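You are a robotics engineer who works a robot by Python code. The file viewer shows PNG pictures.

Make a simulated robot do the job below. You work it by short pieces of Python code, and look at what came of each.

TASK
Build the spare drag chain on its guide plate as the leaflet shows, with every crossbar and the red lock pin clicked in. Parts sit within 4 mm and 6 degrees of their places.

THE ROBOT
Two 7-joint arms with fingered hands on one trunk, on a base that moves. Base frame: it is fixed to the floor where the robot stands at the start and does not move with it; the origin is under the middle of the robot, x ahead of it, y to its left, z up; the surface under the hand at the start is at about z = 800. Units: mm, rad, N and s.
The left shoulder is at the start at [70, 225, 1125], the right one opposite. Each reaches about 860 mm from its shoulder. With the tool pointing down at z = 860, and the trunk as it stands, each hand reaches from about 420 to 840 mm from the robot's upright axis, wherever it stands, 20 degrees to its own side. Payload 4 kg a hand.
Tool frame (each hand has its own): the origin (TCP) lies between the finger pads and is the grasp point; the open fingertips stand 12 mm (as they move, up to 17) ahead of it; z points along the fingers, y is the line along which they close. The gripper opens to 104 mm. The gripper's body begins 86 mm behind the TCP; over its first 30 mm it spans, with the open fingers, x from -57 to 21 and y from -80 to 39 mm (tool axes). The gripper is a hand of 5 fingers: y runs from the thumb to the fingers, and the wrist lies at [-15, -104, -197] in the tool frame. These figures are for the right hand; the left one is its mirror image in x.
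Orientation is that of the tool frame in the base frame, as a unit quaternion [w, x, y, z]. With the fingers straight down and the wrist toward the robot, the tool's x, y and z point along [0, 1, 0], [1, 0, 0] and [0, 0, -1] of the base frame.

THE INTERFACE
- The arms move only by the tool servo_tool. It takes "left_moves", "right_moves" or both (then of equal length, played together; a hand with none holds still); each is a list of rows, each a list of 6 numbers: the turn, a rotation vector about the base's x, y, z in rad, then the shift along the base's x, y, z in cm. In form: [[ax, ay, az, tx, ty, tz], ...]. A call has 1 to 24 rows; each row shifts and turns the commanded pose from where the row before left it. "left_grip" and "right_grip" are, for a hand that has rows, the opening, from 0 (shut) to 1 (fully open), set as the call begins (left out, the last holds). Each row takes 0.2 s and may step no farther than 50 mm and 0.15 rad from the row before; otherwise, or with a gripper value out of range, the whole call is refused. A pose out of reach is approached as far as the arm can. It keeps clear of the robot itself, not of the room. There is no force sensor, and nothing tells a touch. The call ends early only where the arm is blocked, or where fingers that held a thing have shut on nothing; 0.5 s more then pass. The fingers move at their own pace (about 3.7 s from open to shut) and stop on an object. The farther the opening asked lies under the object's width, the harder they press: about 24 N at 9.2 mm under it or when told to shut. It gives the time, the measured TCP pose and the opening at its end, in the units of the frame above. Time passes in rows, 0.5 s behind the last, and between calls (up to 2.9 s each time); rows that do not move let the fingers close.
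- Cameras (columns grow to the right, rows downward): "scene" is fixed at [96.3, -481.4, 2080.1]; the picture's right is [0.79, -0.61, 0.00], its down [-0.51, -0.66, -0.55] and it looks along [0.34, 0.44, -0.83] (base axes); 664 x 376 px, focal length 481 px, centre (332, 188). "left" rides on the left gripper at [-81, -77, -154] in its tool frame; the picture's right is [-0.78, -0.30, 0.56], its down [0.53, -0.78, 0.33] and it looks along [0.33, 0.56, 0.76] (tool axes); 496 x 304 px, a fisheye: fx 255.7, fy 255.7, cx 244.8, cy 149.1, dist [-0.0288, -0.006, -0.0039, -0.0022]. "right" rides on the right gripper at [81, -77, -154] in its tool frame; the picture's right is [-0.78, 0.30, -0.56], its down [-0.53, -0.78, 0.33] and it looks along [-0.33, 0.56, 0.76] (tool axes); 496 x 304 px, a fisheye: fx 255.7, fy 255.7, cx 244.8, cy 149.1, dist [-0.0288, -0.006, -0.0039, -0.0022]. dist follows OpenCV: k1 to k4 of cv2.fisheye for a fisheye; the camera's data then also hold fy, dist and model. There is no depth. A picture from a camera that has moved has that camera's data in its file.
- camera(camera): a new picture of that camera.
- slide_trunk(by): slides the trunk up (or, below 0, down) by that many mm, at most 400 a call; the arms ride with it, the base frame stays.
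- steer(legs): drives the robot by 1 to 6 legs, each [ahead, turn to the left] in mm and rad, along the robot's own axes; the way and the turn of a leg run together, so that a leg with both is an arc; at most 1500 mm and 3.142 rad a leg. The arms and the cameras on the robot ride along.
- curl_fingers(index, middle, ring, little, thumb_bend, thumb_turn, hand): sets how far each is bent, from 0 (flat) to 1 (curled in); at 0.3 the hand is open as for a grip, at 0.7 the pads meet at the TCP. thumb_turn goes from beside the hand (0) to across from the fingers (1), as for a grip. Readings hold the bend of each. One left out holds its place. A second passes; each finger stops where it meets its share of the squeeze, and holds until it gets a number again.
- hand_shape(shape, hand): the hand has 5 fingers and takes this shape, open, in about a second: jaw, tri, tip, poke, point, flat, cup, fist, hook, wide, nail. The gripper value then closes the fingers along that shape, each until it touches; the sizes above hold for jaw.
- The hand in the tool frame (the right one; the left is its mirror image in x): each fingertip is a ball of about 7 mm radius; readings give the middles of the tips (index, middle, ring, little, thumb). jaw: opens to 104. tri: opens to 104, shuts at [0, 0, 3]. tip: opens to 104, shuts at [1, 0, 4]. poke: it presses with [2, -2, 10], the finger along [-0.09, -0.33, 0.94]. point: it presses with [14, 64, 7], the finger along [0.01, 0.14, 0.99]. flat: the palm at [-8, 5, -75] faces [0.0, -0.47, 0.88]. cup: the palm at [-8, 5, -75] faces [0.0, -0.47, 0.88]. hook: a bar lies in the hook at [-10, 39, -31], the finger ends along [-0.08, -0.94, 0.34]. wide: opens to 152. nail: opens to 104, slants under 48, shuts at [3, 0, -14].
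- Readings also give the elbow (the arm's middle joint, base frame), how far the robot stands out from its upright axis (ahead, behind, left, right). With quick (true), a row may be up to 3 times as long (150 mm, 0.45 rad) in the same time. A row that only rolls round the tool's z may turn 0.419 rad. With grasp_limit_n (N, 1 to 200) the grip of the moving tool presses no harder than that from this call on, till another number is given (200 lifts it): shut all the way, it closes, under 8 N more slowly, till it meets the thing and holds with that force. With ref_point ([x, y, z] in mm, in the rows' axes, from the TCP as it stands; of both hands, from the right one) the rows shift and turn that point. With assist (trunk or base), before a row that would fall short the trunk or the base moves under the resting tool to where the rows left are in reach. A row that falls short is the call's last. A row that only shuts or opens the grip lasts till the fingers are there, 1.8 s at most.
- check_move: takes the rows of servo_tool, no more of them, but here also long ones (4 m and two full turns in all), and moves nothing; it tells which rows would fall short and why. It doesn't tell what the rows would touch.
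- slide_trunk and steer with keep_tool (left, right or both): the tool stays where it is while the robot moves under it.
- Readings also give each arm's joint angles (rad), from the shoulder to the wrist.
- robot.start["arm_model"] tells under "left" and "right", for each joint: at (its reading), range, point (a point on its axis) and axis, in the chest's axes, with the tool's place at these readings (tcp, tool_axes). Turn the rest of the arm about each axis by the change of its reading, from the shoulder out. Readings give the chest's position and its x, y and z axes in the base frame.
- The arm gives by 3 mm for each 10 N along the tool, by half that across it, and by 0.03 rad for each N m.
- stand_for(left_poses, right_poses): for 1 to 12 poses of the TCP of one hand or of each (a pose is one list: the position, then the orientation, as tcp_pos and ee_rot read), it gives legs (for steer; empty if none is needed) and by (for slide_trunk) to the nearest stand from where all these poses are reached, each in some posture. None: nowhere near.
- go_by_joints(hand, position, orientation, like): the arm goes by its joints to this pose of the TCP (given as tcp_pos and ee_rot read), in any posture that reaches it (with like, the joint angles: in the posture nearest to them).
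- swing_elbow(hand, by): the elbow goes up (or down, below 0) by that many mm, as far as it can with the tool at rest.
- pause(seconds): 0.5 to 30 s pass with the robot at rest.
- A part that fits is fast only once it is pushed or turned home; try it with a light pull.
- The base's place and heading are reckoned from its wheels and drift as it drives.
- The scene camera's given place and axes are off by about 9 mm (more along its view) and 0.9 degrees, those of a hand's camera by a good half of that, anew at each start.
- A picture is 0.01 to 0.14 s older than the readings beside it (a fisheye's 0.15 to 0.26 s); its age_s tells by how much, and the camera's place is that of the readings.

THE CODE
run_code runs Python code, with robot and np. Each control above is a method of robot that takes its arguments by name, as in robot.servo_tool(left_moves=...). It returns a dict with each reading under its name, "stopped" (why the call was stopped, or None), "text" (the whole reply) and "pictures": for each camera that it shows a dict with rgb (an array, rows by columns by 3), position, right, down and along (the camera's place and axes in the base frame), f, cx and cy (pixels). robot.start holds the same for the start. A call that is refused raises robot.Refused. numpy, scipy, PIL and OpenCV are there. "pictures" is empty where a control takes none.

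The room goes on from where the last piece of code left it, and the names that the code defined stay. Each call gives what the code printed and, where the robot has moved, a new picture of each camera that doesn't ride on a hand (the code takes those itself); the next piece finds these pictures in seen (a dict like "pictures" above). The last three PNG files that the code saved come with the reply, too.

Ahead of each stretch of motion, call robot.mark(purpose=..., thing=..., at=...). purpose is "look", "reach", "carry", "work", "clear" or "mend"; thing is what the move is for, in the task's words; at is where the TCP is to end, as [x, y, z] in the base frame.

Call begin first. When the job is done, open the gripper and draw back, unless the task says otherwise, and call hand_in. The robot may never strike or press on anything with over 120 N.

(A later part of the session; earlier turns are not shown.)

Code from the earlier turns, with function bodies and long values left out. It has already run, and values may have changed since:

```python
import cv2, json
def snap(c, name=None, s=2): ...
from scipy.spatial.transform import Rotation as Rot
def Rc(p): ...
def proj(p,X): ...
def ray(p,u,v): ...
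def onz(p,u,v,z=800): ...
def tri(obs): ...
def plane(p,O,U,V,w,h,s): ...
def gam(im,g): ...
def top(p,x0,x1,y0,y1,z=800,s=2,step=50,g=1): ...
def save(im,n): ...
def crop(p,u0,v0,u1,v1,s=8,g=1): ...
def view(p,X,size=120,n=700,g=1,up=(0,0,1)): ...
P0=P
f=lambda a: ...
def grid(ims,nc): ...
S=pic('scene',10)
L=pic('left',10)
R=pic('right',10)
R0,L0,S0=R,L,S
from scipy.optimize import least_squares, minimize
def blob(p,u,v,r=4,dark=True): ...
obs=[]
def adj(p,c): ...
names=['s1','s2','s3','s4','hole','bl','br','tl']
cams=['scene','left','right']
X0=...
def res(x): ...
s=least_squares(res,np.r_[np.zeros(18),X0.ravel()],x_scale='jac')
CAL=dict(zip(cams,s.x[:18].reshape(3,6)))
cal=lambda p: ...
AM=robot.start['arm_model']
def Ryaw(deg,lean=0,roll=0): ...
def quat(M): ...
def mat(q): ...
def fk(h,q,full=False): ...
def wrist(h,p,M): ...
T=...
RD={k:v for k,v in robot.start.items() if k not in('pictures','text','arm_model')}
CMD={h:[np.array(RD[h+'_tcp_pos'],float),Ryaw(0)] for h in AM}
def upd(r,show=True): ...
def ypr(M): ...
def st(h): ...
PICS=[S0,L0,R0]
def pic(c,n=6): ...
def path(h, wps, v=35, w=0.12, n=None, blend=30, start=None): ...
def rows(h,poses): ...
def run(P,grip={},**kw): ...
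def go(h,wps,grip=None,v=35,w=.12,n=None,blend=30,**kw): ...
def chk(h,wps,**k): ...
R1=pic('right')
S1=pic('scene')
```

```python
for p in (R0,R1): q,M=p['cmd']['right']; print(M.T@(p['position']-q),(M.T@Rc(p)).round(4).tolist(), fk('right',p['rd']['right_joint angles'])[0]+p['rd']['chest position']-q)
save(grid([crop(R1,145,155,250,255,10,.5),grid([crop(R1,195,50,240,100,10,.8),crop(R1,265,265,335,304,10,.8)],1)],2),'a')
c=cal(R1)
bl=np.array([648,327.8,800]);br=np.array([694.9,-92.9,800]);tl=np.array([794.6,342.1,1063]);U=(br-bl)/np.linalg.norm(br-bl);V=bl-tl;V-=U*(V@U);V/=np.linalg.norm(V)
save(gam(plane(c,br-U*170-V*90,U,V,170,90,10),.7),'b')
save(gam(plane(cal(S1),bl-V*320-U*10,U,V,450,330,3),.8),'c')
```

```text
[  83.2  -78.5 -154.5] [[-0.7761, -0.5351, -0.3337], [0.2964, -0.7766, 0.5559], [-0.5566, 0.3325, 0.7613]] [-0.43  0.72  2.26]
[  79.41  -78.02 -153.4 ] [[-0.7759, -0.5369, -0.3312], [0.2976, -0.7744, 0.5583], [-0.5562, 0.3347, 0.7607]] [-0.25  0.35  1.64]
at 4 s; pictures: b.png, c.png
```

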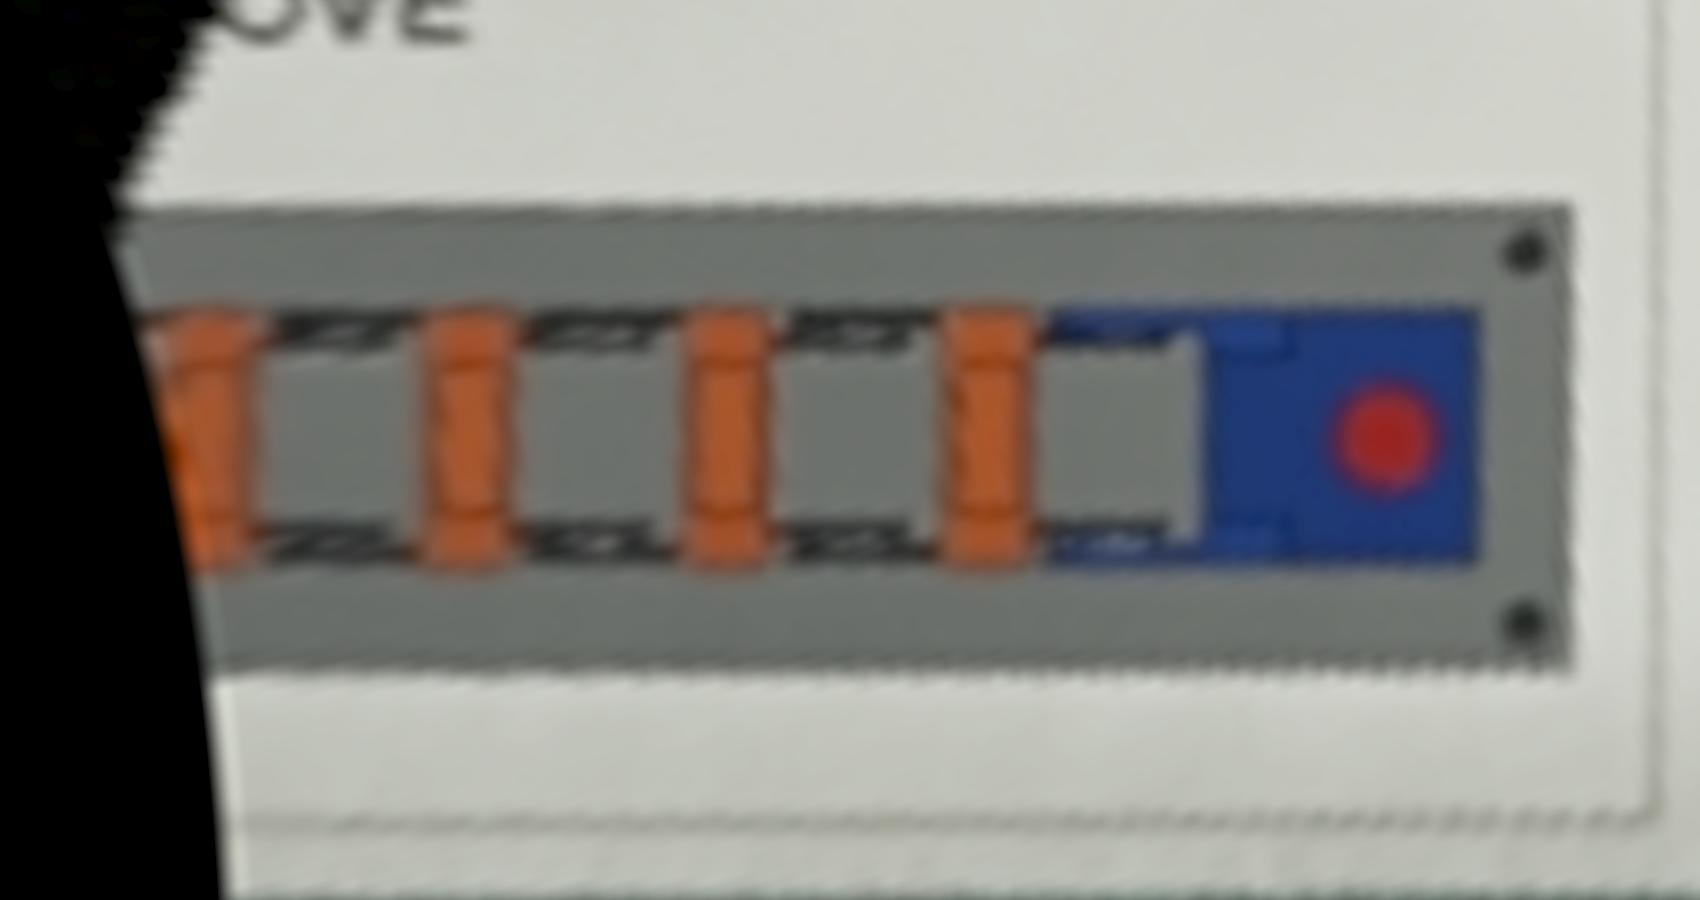

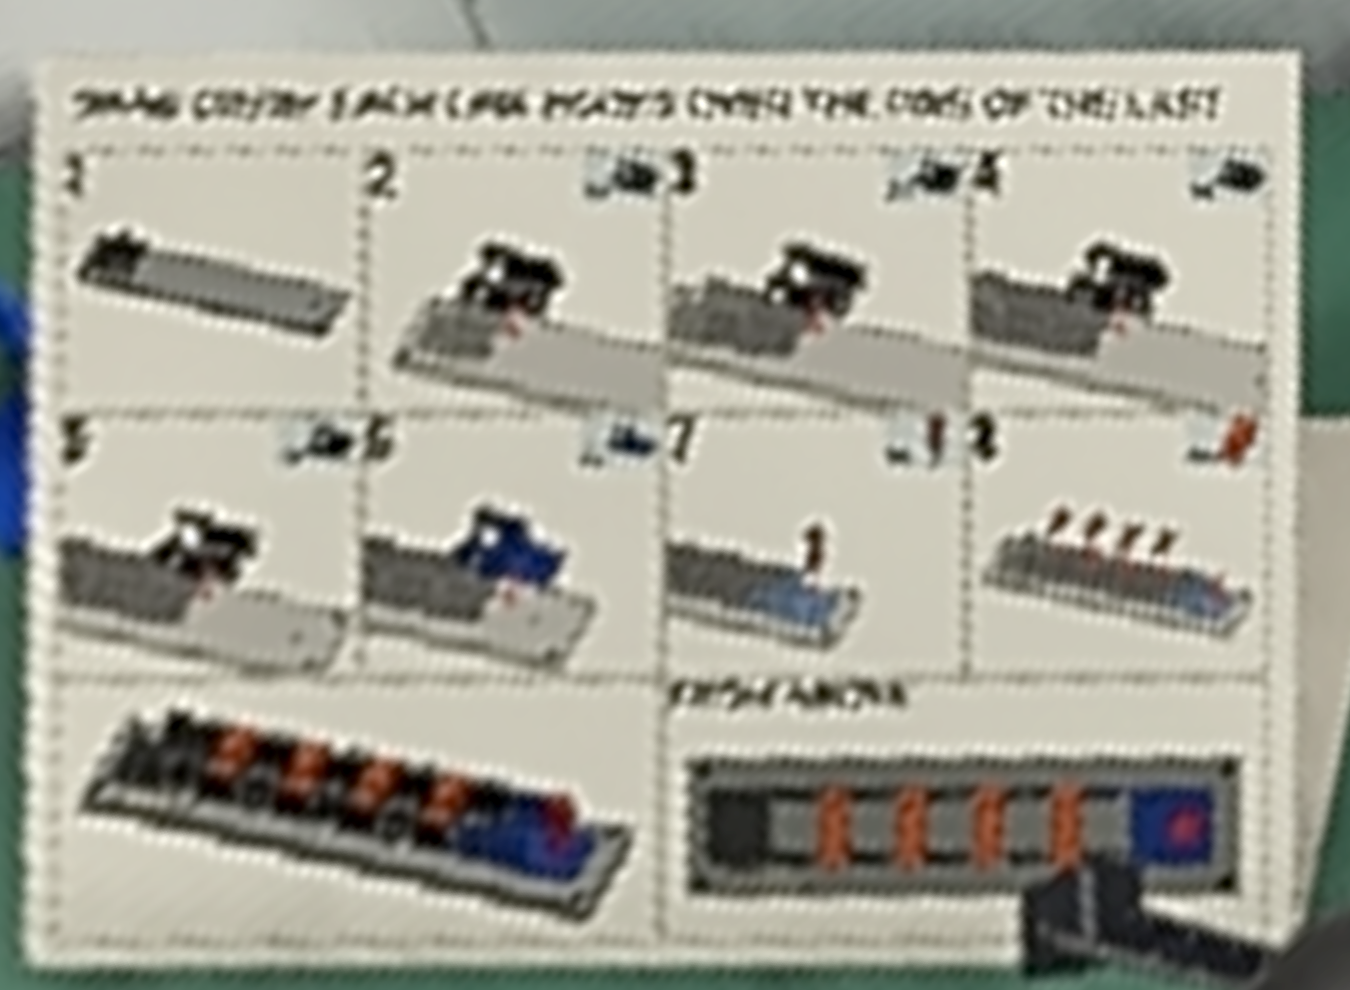

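View /workdir/runs/start0/a.png

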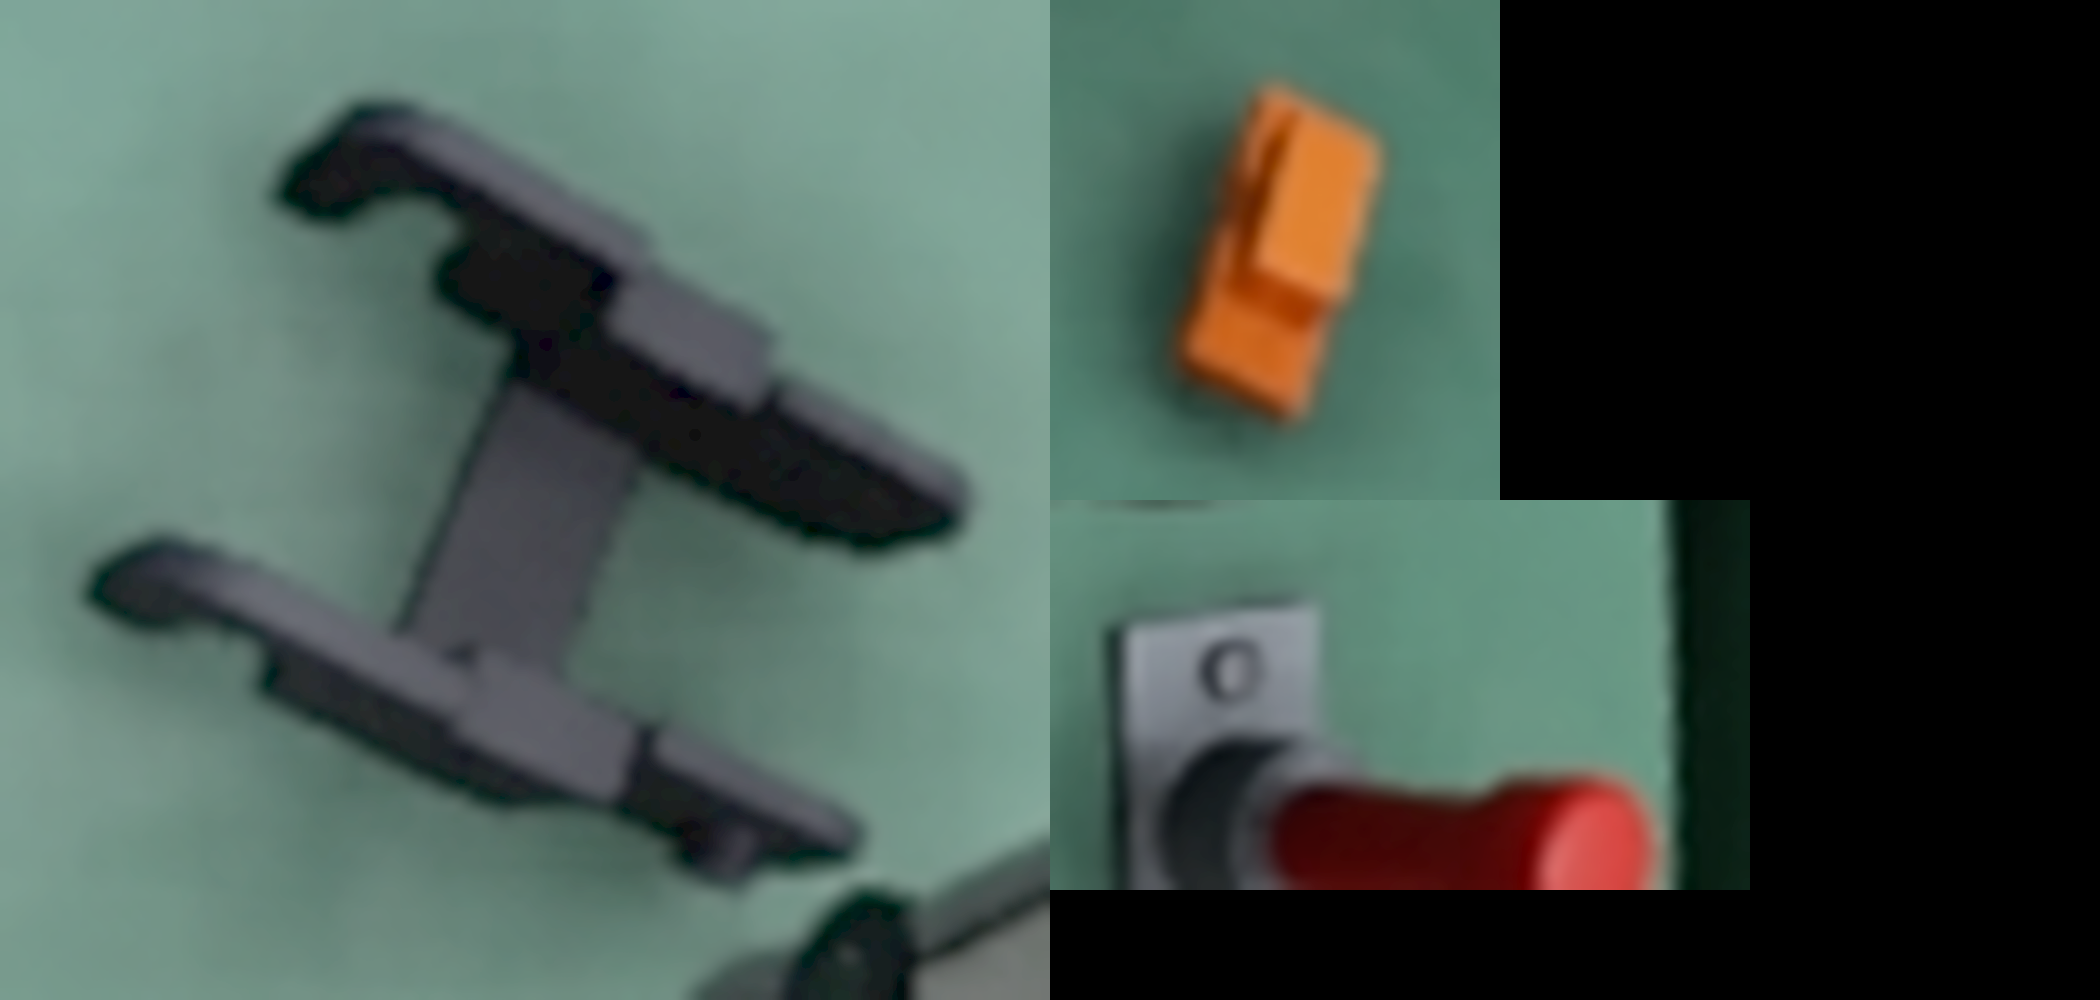

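```python
import time
from scipy.spatial import ConvexHull
def prism(poly,ax,a,b):
    # convex polygon extruded along axis ax (1: poly in x,z ; 2: poly in x,y ; 0: poly in y,z)
    poly=np.array(poly,float); o=[i for i in range(3) if i!=ax]; a,b=min(a,b),max(a,b)
    e=np.roll(poly,-1,0)-poly; n=np.stack([e[:,1],-e[:,0]],1); ln=np.linalg.norm(n,axis=1); k=ln>1e-6; n=n[k]/ln[k,None]; pk=poly[k]
    n*=np.sign(((pk-poly.mean(0))*n).sum(1))[:,None]
    N=np.zeros((len(n)+2,3)); N[:-2][:,o]=n; N[-2,ax]=1;N[-1,ax]=-1; d=np.r_[(n*pk).sum(1),b,-a]
    V=np.zeros((2*len(poly),3)); V[:,o]=np.r_[poly,poly]; V[:len(poly),ax]=a; V[len(poly):,ax]=b
    return N,d,V
def box(x0,x1,y0,y1,z0,z1): return prism([(x0,y0),(x1,y0),(x1,y1),(x0,y1)],2,z0,z1)
def arc(cx,cy,r,a0,a1,n=4): return [(cx+r*np.cos(a),cy+r*np.sin(a)) for a in np.radians(np.linspace(a0,a1,n))]
def circ(cx,cy,r,n=12): return arc(cx,cy,r*(1+.33*(np.pi/n)**2),0,360-360/n,n)
G=dict(H=36,W=28,yi=18.5,yo=22.5,yh=24,c=9,fl=4,fw=9,zt=33,zb=24,z0=5,z1=4,xe=42,s0=35,s1=21,rh=7,xi=40,zi0=5,zi1=31,ri=7,zp=18,rp=5,yp=28,xp=28)
def hooks(g):
    o=[]
    for s in(1,-1):
        a,b=s*g['yh'],s*g['W']; r=g['rh']
        o+=[prism([(-g['s0'],g['z0']),(-g['s0'],g['zt']-.3)]+arc(-g['xe']+r,g['zt']-r,r,120,180,3)+[(-g['xe'],g['z0'])],1,a,b),
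            box(-g['s0']-.1,-g['s1']+.1,min(a,b),max(a,b),g['zb'],g['zt']),box(-g['s1'],-g['c']+1,min(a,b),max(a,b),g['z1'],g['zt'])]
    return o
def body(g): return [box(-g['c'],g['c'],g['yi'],g['W'],0,g['H']),box(-g['c'],g['c'],-g['W'],-g['yi'],0,g['H']),box(-g['fw'],g['fw'],-g['yi']-1,g['yi']+1,0,g['fl'])]
def tails(g):
    o=[];r=g['ri']
    for s in(1,-1):
        o+=[prism([(g['c']-1,g['zi1']),(g['c']-1,g['zi0'])]+arc(g['xi']-r,g['zi0']+r,r,-90,0)+arc(g['xi']-r,g['zi1']-r,r,0,90),1,s*g['yi'],s*g['yo']),prism(circ(g['xp'],g['zp'],g['rp']),1,s*(g['yo']-1),s*g['yp'])]
    return o
link=lambda g:hooks(g)+body(g)+tails(g)
def pose(x,y,z,yaw,rx=0,ry=0): return (np.array([x,y,z],float),Rot.from_euler('ZYX',[yaw,ry,rx],degrees=True).as_matrix())
def unpose(T): e=Rot.from_matrix(T[1]).as_euler('ZYX',degrees=True); return np.r_[T[0],e[0],e[2],e[1]]
mul=lambda A,B:(A[0]+A[1]@B[0],A[1]@B[1]); inv=lambda A:(-A[1].T@A[0],A[1].T)
def camrays(p,u,v):
    x=(u-p['cx'])/p['f']; y=(v-p['cy'])/p['f']
    if p.get('model')=='fisheye':
        td=np.hypot(x,y)+1e-12; th=td; k=p['dist']
        for i in range(12): th=td/(1+k[0]*th**2+k[1]*th**4+k[2]*th**6+k[3]*th**8)
        return np.stack([x/td*np.sin(th),y/td*np.sin(th),np.cos(th)],0).astype(np.float32)
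    d=np.stack([x,y,np.ones_like(x)],0); return (d/np.linalg.norm(d,axis=0)).astype(np.float32)
SIG=dict(scene=.55,right=.65,left=1.35)
class View:
    def __init__(s,p,objs,pad=6,ss=3,mask=None,cell=16,occ=(),band=5):
        s.p=p;s.ss=ss;c=cal(p); uv=np.concatenate([proj(c,V@T[1].T+T[0]) for m,T in objs for N,d,V in m]); H,W=p['rgb'].shape[:2]
        s.u0,s.v0=np.maximum(uv.min(0)-pad,0).astype(int); s.u1,s.v1=np.minimum(uv.max(0)+pad+1,[W,H]).astype(int)
        s.w,s.h=s.u1-s.u0,s.v1-s.v0
        u,v=np.meshgrid(s.u0+(np.arange(s.w*ss)+.5)/ss-.5,s.v0+(np.arange(s.h*ss)+.5)/ss-.5); s.D=camrays(p,u,v)
        s.I=p['rgb'][s.v0:s.v1,s.u0:s.u1].astype(np.float32); s.sig=SIG[p['cam']]; s.cell=cell; s.band=band
        s.m0=np.ones((s.h,s.w),bool) if mask is None else ~mask[s.v0:s.v1,s.u0:s.u1]
        s.setup(c,objs)
    def setup(s,c,objs):
        idm,_=s.cast(c,objs); cov=cv2.resize((idm>=0).astype(np.float32),(s.w,s.h),interpolation=cv2.INTER_AREA)
        s.m=s.m0&(cv2.dilate((cov>0).astype(np.uint8),cv2.getStructuringElement(cv2.MORPH_ELLIPSE,(2*s.band+1,)*2))>0)
        yy,xx=np.nonzero(s.m); B=[]
        for i in np.arange(0,s.w+s.cell,s.cell):
            for j in np.arange(0,s.h+s.cell,s.cell):
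                b=np.clip(1-abs(xx-i)/s.cell,0,1)*np.clip(1-abs(yy-j)/s.cell,0,1)
                if b.sum()>0: B.append(b)
        s.B=np.array(B,np.float32).T; s.Y=s.I[s.m]; s.wt=np.ones(len(yy),np.float32)
    def cast(s,c,objs):
        ss=s.ss; Z=np.full(s.D.shape[1:],1e9,np.float32); idm=np.full(Z.shape,-1,np.int16); Ns=[];k=0; Mc=Rc(c)
        for oi,(m,T) in enumerate(objs):
            uvs=(proj(c,np.concatenate([V for _,_,V in m])@T[1].T+T[0])-[s.u0-.5,s.v0-.5])*ss; o=T[1].T@(c['position']-T[0]); A=T[1].T@Mc; j=0
            for N,d,V in m:
                uv=uvs[j:j+len(V)]; j+=len(V)
                a0,b0=np.maximum(uv.min(0)-4,0).astype(int); a1,b1=np.maximum(uv.max(0)+5,0).astype(int)
                D=s.D[:,b0:b1,a0:a1]
                if D.size:
                    num=(d-N@o).astype(np.float32); den=((N@A).astype(np.float32)/np.where(abs(num)<1e-4,1e-4,num)[:,None])@D.reshape(3,-1)  # 1/t
                    fr=np.nonzero(num<0)[0]; bk=num>=0
                    it=den[fr[0]].copy(); fi=np.full(it.shape,fr[0]+k,np.int16)
                    for q in fr[1:]: mm=den[q]<it; it[mm]=den[q][mm]; fi[mm]=q+k
                    t=np.where((it>0)&(it>=den[bk].max(0)),1/np.maximum(it,1e-9),2e9).reshape(D.shape[1:]); z=Z[b0:b1,a0:a1]; hit=t<z
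                    z[hit]=t[hit]; idm[b0:b1,a0:a1][hit]=fi.reshape(hit.shape)[hit]
                Ns.append(np.c_[N,np.full(len(N),oi)]); k+=len(N)
        return idm,np.concatenate(Ns)
    def res(s,c,objs,keep=False):
        idm,Ns=s.cast(c,objs); n=Ns[:,:3]; F=np.c_[np.clip(n[:,2],0,1)**2,np.clip(n[:,0],0,1)**2,np.clip(-n[:,0],0,1)**2,np.clip(n[:,1],0,1)**2,np.clip(-n[:,1],0,1)**2]; F[:,1:3]+=(1-F.sum(1))[:,None]*np.c_[n[:,0]>0,n[:,0]<=0]
        ss=s.ss; pix=(np.arange(s.h*ss)[:,None]//ss*s.w+np.arange(s.w*ss)[None]//ss); k=idm>=0; pk=pix[k]; ik=idm[k]; ch=[]
        for oi in range(len(objs)):
            kk=Ns[ik,3]==oi; a,b=pk[kk],ik[kk]
            for j in range(5):
                im=(np.bincount(a,F[b,j],s.h*s.w)/ss**2).reshape(s.h,s.w).astype(np.float32); ch.append(cv2.GaussianBlur(im,(0,0),s.sig)[s.m])
        C=np.stack(ch,1); A=np.c_[C,s.B*(1-C.sum(1))[:,None]].astype(np.float64); Aw=A*s.wt[:,None]; mu=s.Y.mean(0)
        co=np.linalg.solve(Aw.T@Aw+1e-2*np.eye(A.shape[1]),Aw.T@((s.Y-mu)*s.wt[:,None])); r=A@co+mu-s.Y
        if keep: s.r=r; s.idm=idm
        return (r*s.wt[:,None]).ravel()
    def reweight(s,k=10): s.wt=(1/np.sqrt(1+(np.sqrt((s.r**2).mean(1))/k)**2)).astype(np.float32)
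    def show(s,c,objs,z=None,g=.55,resid=False):
        z=z or max(3,int(800/max(s.w,s.h))); o=(s.ss,s.D); s.ss=z
        u,v=np.meshgrid(s.u0+(np.arange(s.w*z)+.5)/z-.5,s.v0+(np.arange(s.h*z)+.5)/z-.5); s.D=camrays(s.p,u,v); idm,Ns=s.cast(c,objs); s.ss,s.D=o
        im=crop(s.p,s.u0,s.v0,s.u1,s.v1,z,g); Nn=np.r_[Ns,[[9,9,9,-1]]][idm]; e=np.zeros(idm.shape,bool)
        e[1:]|=np.abs(Nn[1:]-Nn[:-1]).sum(2)>.9; e[:,1:]|=np.abs(Nn[:,1:]-Nn[:,:-1]).sum(2)>.9
        mk=cv2.resize(s.m0.astype(np.uint8),None,fx=z,fy=z,interpolation=cv2.INTER_NEAREST)>0
        im[e&mk]=(255,255,0); im[e&~mk]=(255,0,0); im[~mk]=(im[~mk]*[1,.8,.8]).astype(np.uint8)
        if resid:
            r=np.full((s.h,s.w,3),128.); r[s.m]=128-3*s.r; im=np.concatenate([im,cv2.resize(r.clip(0,255).astype(np.uint8),None,fx=z,fy=z,interpolation=cv2.INTER_NEAREST)],1)
        return im
def fit(views,fn,x0,step,sig=None,it=6,prior=None,k=10,nz=12.,verbose=False):
    # fn(x,i)->(camera,objs)
    x=np.array(x0,float);step=np.array(step,float);xp=x.copy() if prior is None else np.array(prior,float); sig=np.full(len(x),1e3) if sig is None else np.array(sig,float)
    F=lambda x,keep=False:np.concatenate([v.res(*fn(x,i),keep=keep)/nz for i,v in enumerate(views)]+[(x-xp)/sig])
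    for t in range(it):
        F(x,True)
        for v in views: v.reweight(k if t>1 else 2.5*k)
        r=F(x); J=np.stack([(F(x+np.eye(len(x))[j]*step[j])-F(x-np.eye(len(x))[j]*step[j]))/2 for j in range(len(x))],1)
        Hs=J.T@J; dx=-np.linalg.solve(Hs+1e-6*np.eye(len(x)),J.T@r)*step
        cs=[(np.sum(F(x+a*dx)**2),a) for a in(.5,1,1.8,3)]; cb,a=min(cs)
        if verbose: print(t,r@r,cb,a)
        if cb<r@r: x=x+a*dx
        if t>1 and (cb>=r@r or np.abs(a*dx/step).max()<.1): break
    F(x,True); fit.sd=np.sqrt(np.diag(np.linalg.inv(Hs)))*step; fit.rms=[float(np.sqrt((v.r**2).mean()).round(1)) for v in views]
    return x
c=cal(R1); fc=lambda u,v:((u+.5)/10-.5+145,(v+.5)/10-.5+155)
a=onz(c,*fc(690,345),836);b=onz(c,*fc(550,728),836);print(a,b,np.linalg.norm(a-b),onz(c,*fc(515,555),804))
x0=[*((a+b)/2)[:2],800,np.degrees(np.arctan2(*(a-b)[1::-1]))-90]
v=View(R1,[(link(G),pose(*x0))]); t=time.time(); LK=link(G)
xD=fit([v],lambda x,i:(c,[(LK,pose(*x))]),x0,[.3,.3,.5,.4],sig=[99,99,2,99]); print(xD,fit.sd,fit.rms,time.time()-t)
save(v.show(c,[(LK,pose(*xD))],resid=True),'a')
```

```text
[ 658.5  -221.41  836.  ] [ 616.91 -214.19  836.  ] 42.21092999167218 [ 640.27 -219.64  804.  ]
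[ 642.34 -222.66  791.02 -100.36] [0.05 0.07 0.16 0.05] [8.1] 0.4055454730987549
at 4 s; pictures: a.png
```

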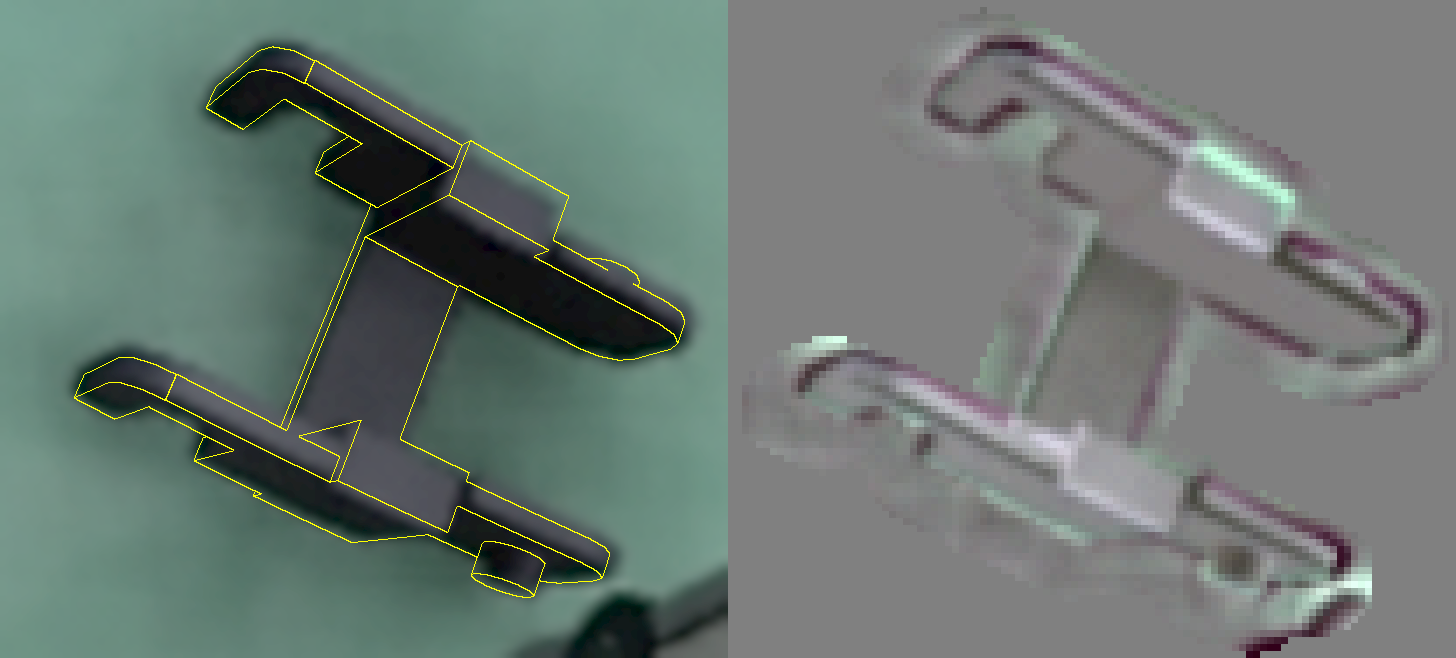

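```python
MNT={'right':(np.array([81,-77,-154.]),np.array([[-.7756,-.5362,-.3332],[.2972,-.7762,.5560],[-.5568,.3321,.7614]]))}
u_,s_,vt_=np.linalg.svd(MNT['right'][1]); MNT['right']=(MNT['right'][0],u_@vt_)
MNT['left']=(MNT['right'][0]*[-1,1,1],np.diag([-1,1,1])@MNT['right'][1]@np.diag([-1,1,1]))
OFF={'left':np.zeros(3),'right':np.zeros(3)}
def readings(p):
    h=p['cam']; M=Rc(p)@MNT[h][1].T; Mc=p['cmd'][h][1]
    a=p['position']-Mc@MNT[h][0]-p['cmd'][h][0]; b=np.array(p['rd'][h+'_tcp_pos'])-p['cmd'][h][0]
    return a,b,Rot.from_matrix(M@Mc.T).as_rotvec(),Rot.from_matrix(mat(p['rd'][h+'_ee_rot'])@Mc.T).as_rotvec()
def updoff():
    for h in OFF: OFF[h]=np.mean([np.mean(readings(p)[:2],0) for p in PICS if p['cam']==h and not p.get('load')],0)
    for p in PICS: p.pop('T0',None)
def toolpose0(p):
    if 'T0' not in p:
        h=p['cam'];a,b,ra,rb=readings(p); k=1 if p.get('load') else .35
        p['T0']=(p['cmd'][h][0]+(1-k)*OFF[h]+k*(a+b)/2,Rot.from_rotvec(max(k,.5)*(ra+rb)/2).as_matrix()@p['cmd'][h][1])
    return p['T0']
def toolpose(p,d=None):
    T=toolpose0(p); d=p.get('d',np.zeros(6)) if d is None else d
    return T[0]+d[3:],Rot.from_rotvec(d[:3]).as_matrix()@T[1]
def cal(p,C=None,d=None):
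    q={k:p[k] for k in p if k not in('rd','cmd')}
    if p['cam']!='scene':
        T=mul(toolpose(p,d),MNT[p['cam']]); q['position']=T[0]; q['right'],q['down'],q['along']=T[1].T
    return adj(q,(C or CAL)[p['cam']])
updoff(); print(OFF,readings(L0))
save(grid([crop(R1,20,220,90,290,10),crop(R1,85,100,135,150,10),crop(R1,240,115,300,165,10,.6),crop(S1,345,235,395,285,10),crop(L0,460,30,496,80,10),crop(R1,205,235,265,285,10,.6)],3),'a')
for p,u,v,r in[(R1,62.5,242,7),(R1,35,277,7),(S1,377,252,3),(S1,360.3,271,3),(S1,360.5,255,3)]: print(blob(p,u,v,r))
T_=toolpose(R1);print(proj(cal(R1),np.array(R1['rd']['right_fingertips'])@T_[1].T+T_[0]))
```

```text
{'left': array([-0.3,  0.7, -0.2]), 'right': array([-0.48,  0.12,  0.35])} (array([-0.6,  1.4, -0.4]), array([0., 0., 0.]), array([0., 0., 0.]), array([0., 0., 0.]))
(np.float64(62.598610985431186), np.float64(241.5173739933038))
(np.float64(34.912629331581535), np.float64(277.2212493841353))
(np.float64(377.5825142265907), np.float64(251.70615623383338))
(np.float64(359.6679167447965), np.float64(270.967747984249))
(np.float64(360.4586693548387), np.float64(254.9632056451613))
[[252.9  141.14]
 [268.73 152.94]
 [323.81 207.45]
 [342.94 214.43]
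 [223.19 263.7 ]]
at 4 s; pictures: none, as the robot has not moved
```

View /workdir/runs/start0/a.png

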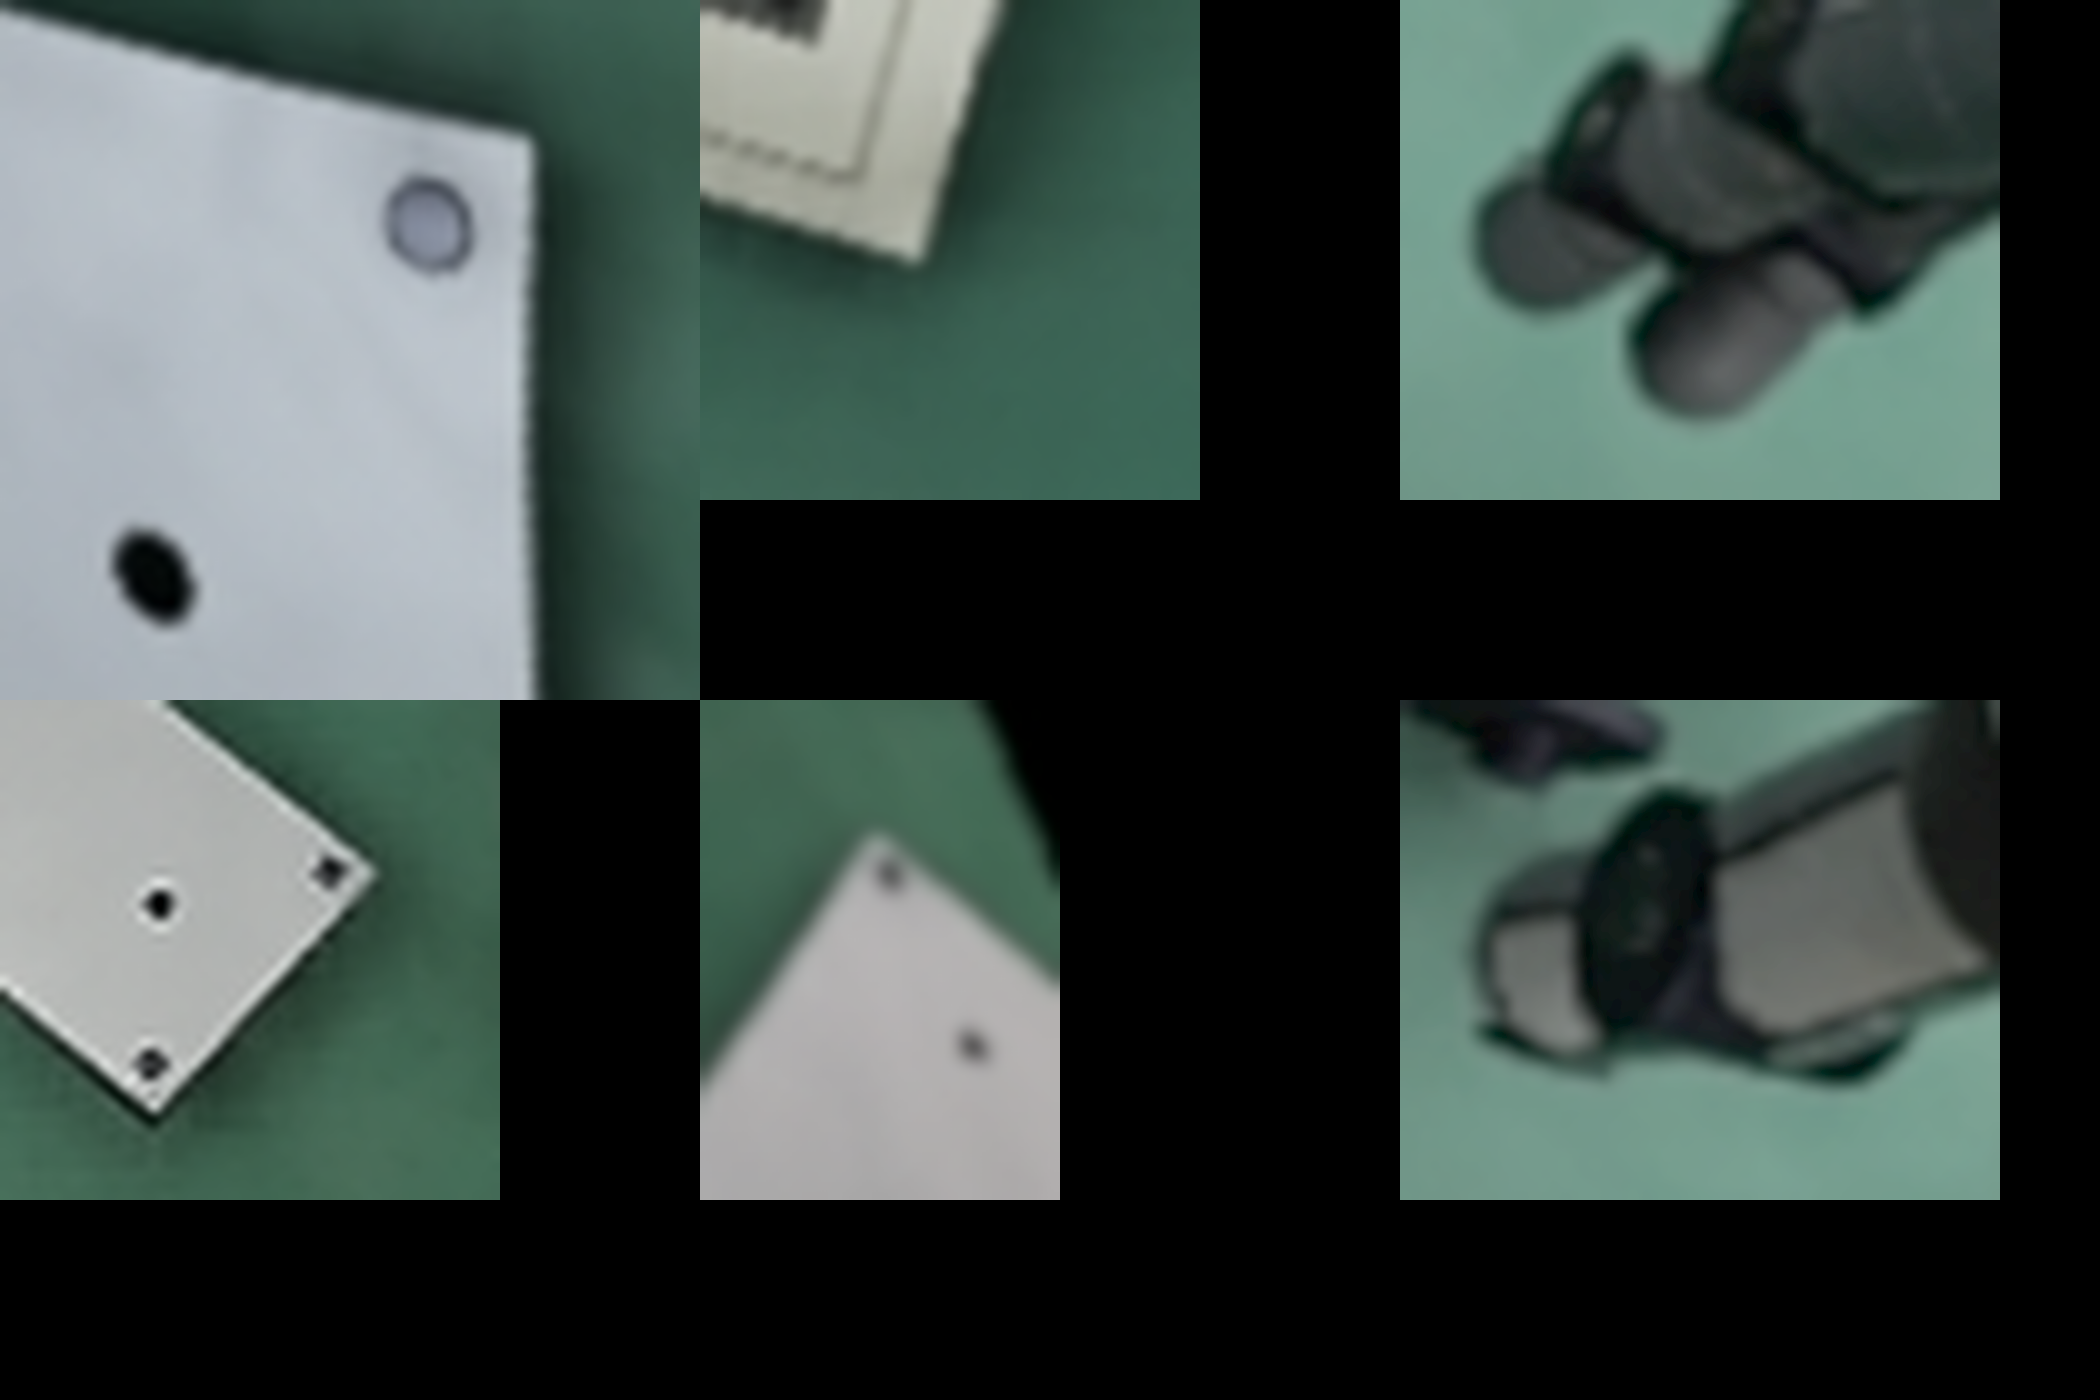

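```python
OBS=[(p,n,uv,.35 if n[0] in'sh' else .7) for p,n,uv in obs if not(n=='s3' and p['cam']=='left') and n!='s4']
OBS+=[(L0,'s3',(478.5,47.0),.35),(R1,'s3',(62.5,242.0),.35),(R1,'hole',(34.9,277.2),.35),(S1,'s3',(377.5,251.7),.35),(S1,'s4',(359.7,270.9),.35),(R1,'br',(106.7,126.2),.7),
 (R1,'c3',(73.3,233),.5),(S1,'c3',(382.5,251.9),.5),(S1,'c4',(360,276.1),.5),(L0,'c3',(477,42.1),.5)]
TIP=[(R1,0,(253.8,138.8)),(R1,1,(269.8,149.0))]
PL=dict(x=465,y=241,z=812,yaw=-79.7,sa=-42,sb=340,sw=40,sz=.5)
LM=dict(bl=bl.copy(),br=br.copy(),tl=tl.copy())
def lmk(PL,LM):
    T=pose(PL['x'],PL['y'],PL['z'],PL['yaw']);a,b,w,z=PL['sa'],PL['sb'],PL['sw'],PL['sz']
    loc=dict(s1=(a,w,z),s2=(a,-w,z),s3=(b,w,z),s4=(b,-w,z),hole=(310,0,0),c1=(a-10,w+10,0),c2=(a-10,-w-10,0),c3=(b+10,w+10,0),c4=(b+10,-w-10,0))
    return {**{k:T[0]+T[1]@v for k,v in loc.items()},**LM}
def BA(verbose=True):
    updoff(); ps=list({p['id']:p for p,*_ in OBS if p['cam']!='scene'}.values()); pk=list(PL); lk=list(LM)
    def un(x):
        C=dict(zip(cams,x[:18].reshape(3,6))); i=18+len(pk); j=i+3*len(lk)
        return C,dict(zip(pk,x[18:i])),dict(zip(lk,x[i:j].reshape(-1,3))),dict(zip([p['id'] for p in ps],x[j:].reshape(-1,6)))
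    def res(x):
        C,pl,lm,D=un(x); X=lmk(pl,lm); r=[];cc={}
        for p,n,uv,sg in OBS:
            if p['id'] not in cc: cc[p['id']]=cal(p,C,D.get(p['id']))
            r+=list((proj(cc[p['id']],X[n])-uv)/sg)
        for p,i,uv in TIP:
            T=toolpose(p); r+=list((proj(cal(p,C),T[0]+T[1]@p['rd'][p['cam']+'_fingertips'][i])-uv)/1.2)
        r+=list(C['scene']/[.01,.01,.01,6,6,12])+list(C['left']/[.006,.006,.006,3,3,5])+list(C['right']/[.006,.006,.006,3,3,5])
        for d in D.values(): r+=list(d/[.002,.002,.002,.6,.6,.6])
        r+=[(pl['sb']-340)/.5,(pl['sw']-40)/.3,(pl['sz']-.5)/.5,(lm['bl'][2]-lm['br'][2])/.3,(lm['bl'][2]-802)/5]
        return np.array(r)
    x0=np.r_[np.concatenate([CAL[c] for c in cams]),[PL[k] for k in pk],np.concatenate([LM[k] for k in lk]),np.concatenate([p.get('d',np.zeros(6)) for p in ps])]
    s=least_squares(res,x0,x_scale='jac',loss='soft_l1',f_scale=2,max_nfev=15); C,pl,lm,D=un(s.x); CAL.update(C);PL.update(pl);LM.update(lm)
    for p in ps: p['d']=D[p['id']]
    sd=np.sqrt(np.diag(np.linalg.inv(s.jac.T@s.jac)))
    if verbose:
        print('cost',round(s.cost,1),'n',len(s.fun)-len(s.x)); print(s.x[:18].reshape(3,6)*[57.3,57.3,57.3,1,1,1]); print({k:round(float(v),2) for k,v in PL.items()},'sd',sd[18:22],'bl',LM['bl'])
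        print([(p['id'],n,(r*sg).round(1).tolist()) for (p,n,uv,sg),r in zip(OBS,s.fun[:2*len(OBS)].reshape(-1,2)) if abs(r).max()>2]); print('tips',s.fun[2*len(OBS):2*len(OBS)+2*len(TIP)]*1.2)
BA()
ZT=800.
PO=dict(A=[436,382,ZT,125],B=[335,542,ZT,-145],C=[653,452,ZT,-125],D=[638,-218,ZT,-100.3])
VS=dict(A=[S1,L0],B=[S1,L0],C=[S1,L0],D=[S0,R1])
for k in PO:
    for rep in range(2):
        vs=[View(p,[(LK,pose(*PO[k]))]) for p in VS[k]]; cs=[cal(p) for p in VS[k]]
        PO[k]=fit(vs,lambda x,i:(cs[i],[(LK,pose(*x))]),PO[k],[.5,.5,.5,.6])
    print(k,PO[k],fit.rms)
```

```text
cost 9.1 n 46
[[-0.88 -0.01 -0.    0.63  2.46  1.24]
 [ 0.12  0.23 -0.07  1.5  -0.47 -8.31]
 [-0.17  0.12  0.12 -2.96  0.37 -2.5 ]]
{'x': 462.87, 'y': 236.13, 'z': 810.62, 'yaw': -79.74, 'sa': -41.63, 'sb': 340.15, 'sw': 40.14, 'sz': 0.55} sd [2.45 1.75 3.05 0.2 ] bl [645.55 323.24 799.8 ]
[]
tips [ 0.12 -0.65 -0.24  0.97]
A [433.9  374.02 793.54 125.13] [11.0, 5.4]
B [ 335.38  539.36  793.58 -140.64] [15.2, 6.8]
C [ 655.24  454.09  792.71 -123.17] [8.3, 6.0]
D [ 638.99 -220.5   793.8  -100.76] [11.2, 8.5]
at 4 s; pictures: none, as the robot has not moved
```

```python
def fitshape(mk,g,keys,items,pstep=(.4,.4,.5,.5),psig=(50,50,1.5,50),gs=3,it=6,masks={}):
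    # items: list of (pic,pose6or4); each view has own pose
    npz=len(pstep); vs=[View(p,[(mk(g),pose(*x))],mask=masks.get(p['id'])) for p,x in items]; cs=[cal(p) for p,x in items]; xs=[np.array(x,float) for p,x in items]; xp=[x.copy() for x in xs]; g=dict(g); g0=[g[k] for k in keys]
    for t in range(it):
        m=mk(g)
        for i in range(len(vs)): xs[i]=fit([vs[i]],lambda x,_:(cs[i],[(m,pose(*x))]),xs[i],pstep,sig=psig,prior=xp[i],it=3)
        cache={}
        def fn(x,i):
            kk=tuple(x)
            if kk not in cache: cache.clear(); cache[kk]=mk({**g,**dict(zip(keys,x))})
            return cs[i],[(cache[kk],pose(*xs[i]))]
        y=fit(vs,fn,[g[k] for k in keys],[.4]*len(keys),sig=[gs]*len(keys),prior=g0,it=3); g.update(zip(keys,map(float,y)))
    print({k:round(g[k],1) for k in keys},fit.rms); return g,xs,vs,cs
G1={**G,'H':30,'zt':28,'zb':20,'zi1':27,'zp':15,'zi0':3,'z0':2,'z1':2,'yi':17.5,'W':27,'yh':23,'yo':21.5,'yp':27}
items=[(p,[*PO[k][:2],799,PO[k][3]]) for k in PO for p in VS[k]]
keys=[k for k in G if k!='xp']
G2,xs,vs,cs=fitshape(link,G1,keys,items,psig=(50,50,.02,50),gs=1.5,it=5)
print(np.array(xs)); save(grid([v.show(c,[(link(G2),pose(*x))],z=int(480/max(v.w,v.h))) for v,c,x in zip(vs,cs,xs)],4),'a'); save(vs[-1].show(cs[-1],[(link(G2),pose(*xs[-1]))],resid=True),'b')
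```

```text
{'H': 27.1, 'W': 27.4, 'yi': 17.9, 'yo': 21.9, 'yh': 22.9, 'c': 10.3, 'fl': 3.7, 'fw': 9.3, 'zt': 31.9, 'zb': 21.0, 'z0': 0.8, 'z1': 0.3, 'xe': 42.1, 's0': 33.3, 's1': 21.9, 'rh': 7.2, 'xi': 39.3, 'zi0': -0.5, 'zi1': 32.3, 'ri': 9.8, 'zp': 16.0, 'rp': 4.2, 'yp': 27.0} [7.9, 4.5, 13.3, 5.0, 7.6, 4.6, 7.9, 5.9]
[[ 433.3   372.45  799.    125.07]
 [ 433.07  374.13  799.    125.31]
 [ 334.99  537.24  798.99 -140.12]
 [ 335.32  537.86  799.   -139.7 ]
 [ 652.72  450.62  799.   -122.87]
 [ 653.25  453.33  799.   -123.97]
 [ 637.79 -219.77  799.   -100.61]
 [ 638.29 -220.25  799.02 -100.82]]
at 4 s; pictures: a.png, b.png
```

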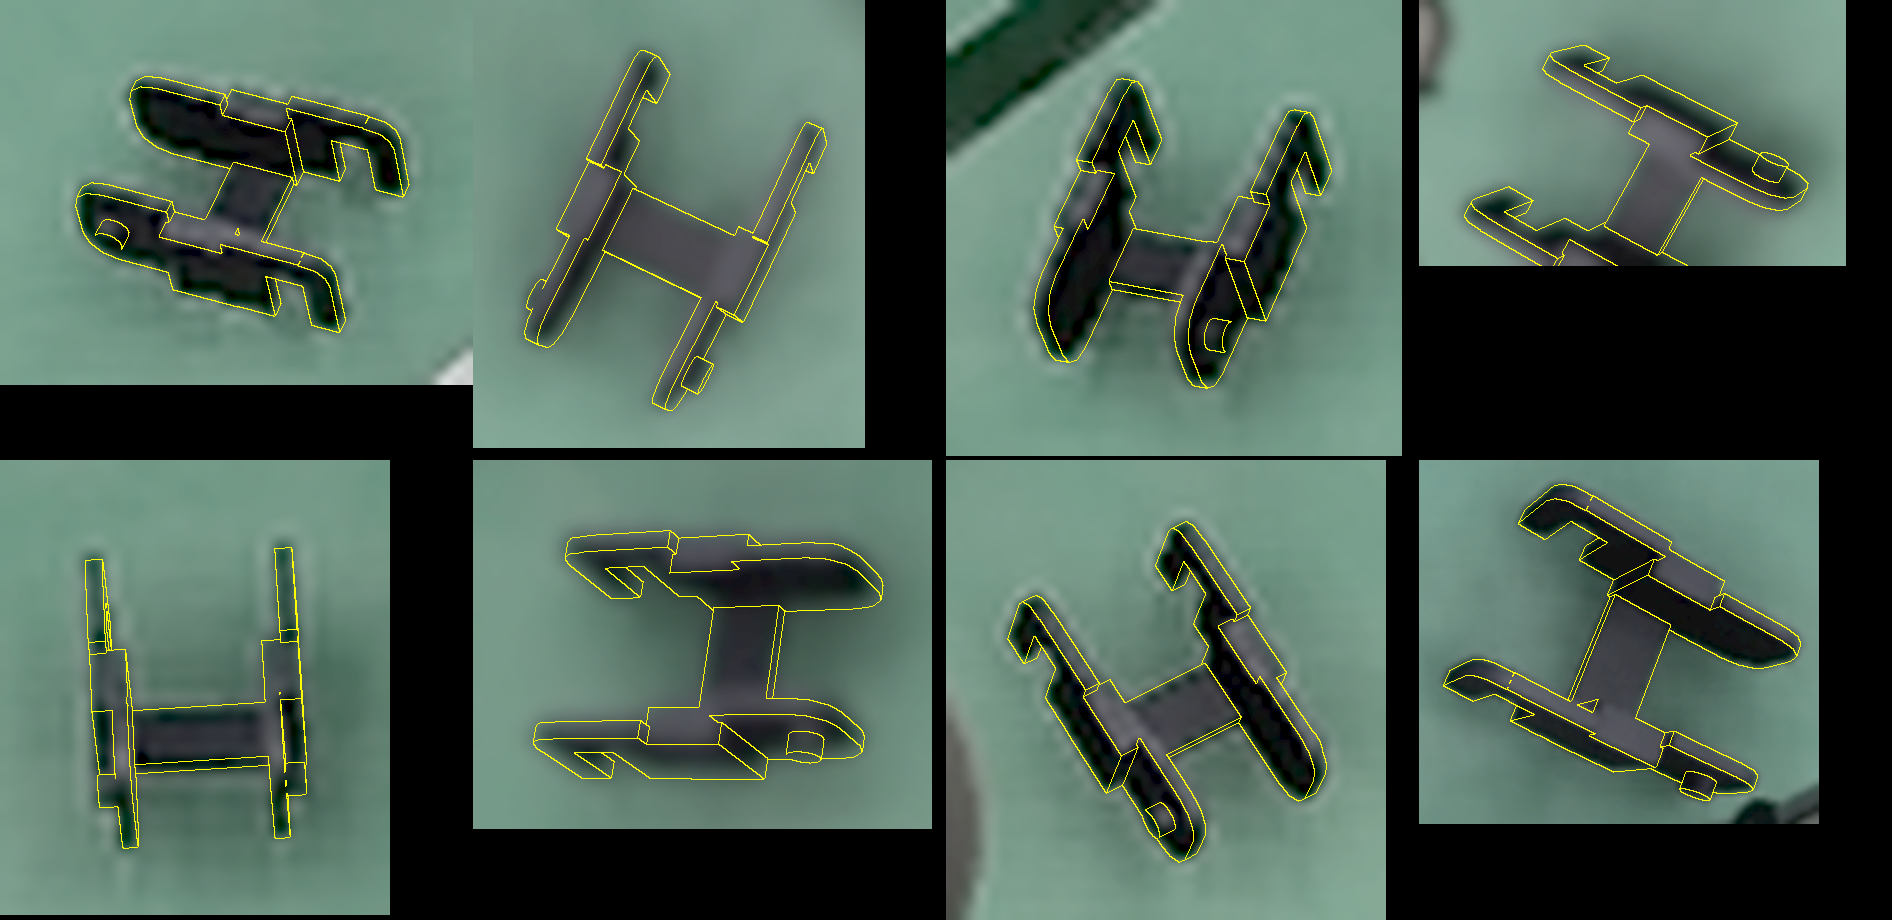

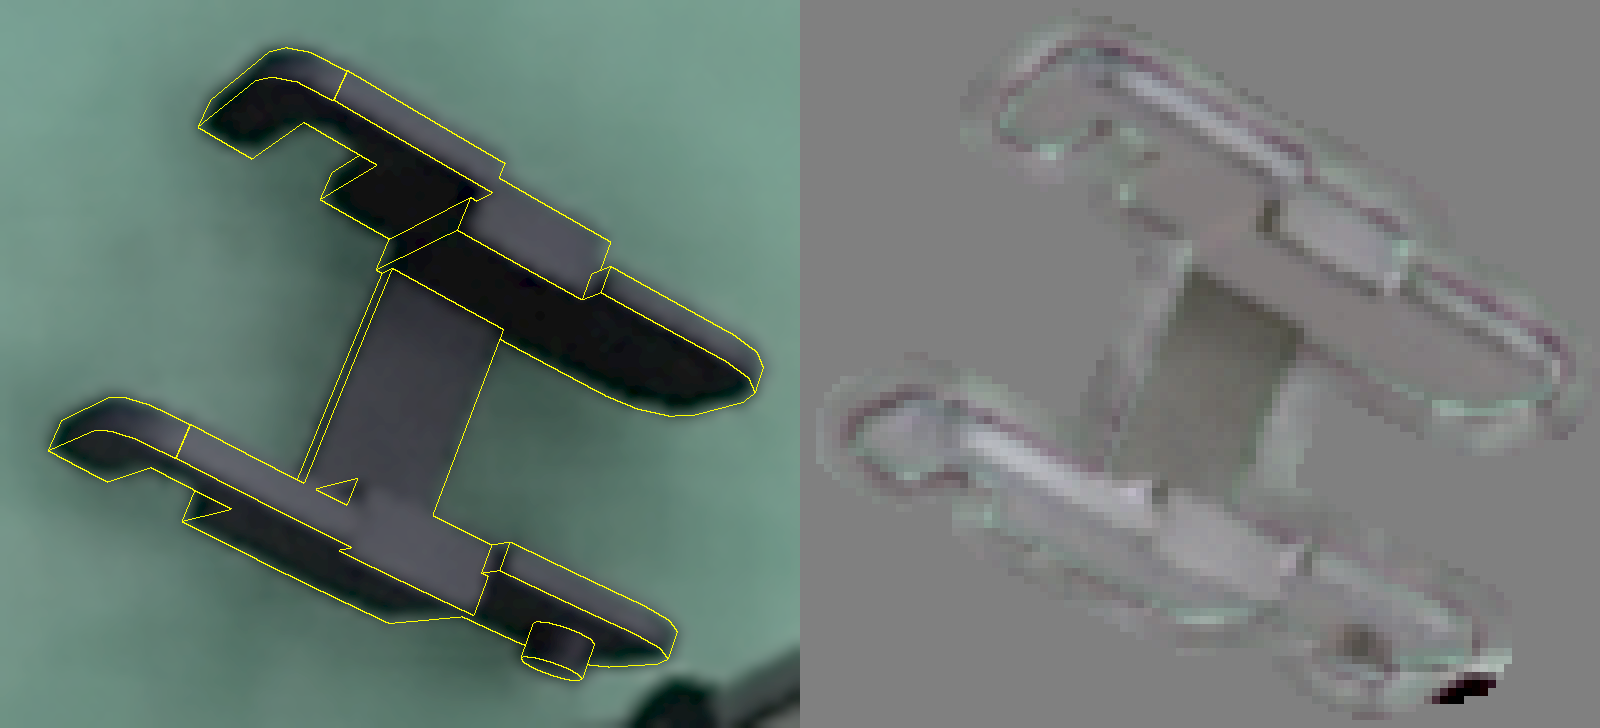

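```python
G=G2; LK=link(G); PO={k:(xs[2*i]+xs[2*i+1])/2 for i,k in enumerate(PO)}
def graspat(x,dx=-5,dz=20):
    T=pose(*x); return T[0]+T[1]@[dx,0,dz],Ryaw(x[3]+90)
g=graspat(xs[-1]); print(g[0])
robot.mark(purpose='reach',thing='first chain link',at=g[0].round().tolist())
r=go('right',[g],grip=.66,v=20)
R2=pic('right'); updoff()
save(crop(R2,0,0,496,304,3,.6),'a')
v=View(R2,[(LK,pose(*xs[-1]))]); save(v.show(cal(R2),[(LK,pose(*xs[-1]))]),'b')
```

```text
[ 639.23 -215.33  819.02]
>> ["right joints allow a turn about the tool's z of: [2.094, -0.698]"]
right t 5.3 pos [ 638.8 -214.1  821.4] ypr [-10.87  -0.     0.  ] cmd [ 639.23 -215.33  819.02] [-10.82  -0.     0.  ] open 66.8 
  q [ 1.3   0.73 -1.51  1.6  -2.38  1.18 -1.92] elbow [321.3, -432.9, 1057.6] chest [0.2, 0.5, 1125.4] 
  tips [[9.3, 41.9, 4.2], [-9.8, 41.3, 3.7], [-24.3, -6.8, -55.2], [-36.0, -8.0, -62.2], [0.5, -41.9, 3.8]]
at 5 s; pictures: scene, a.png, b.png
```

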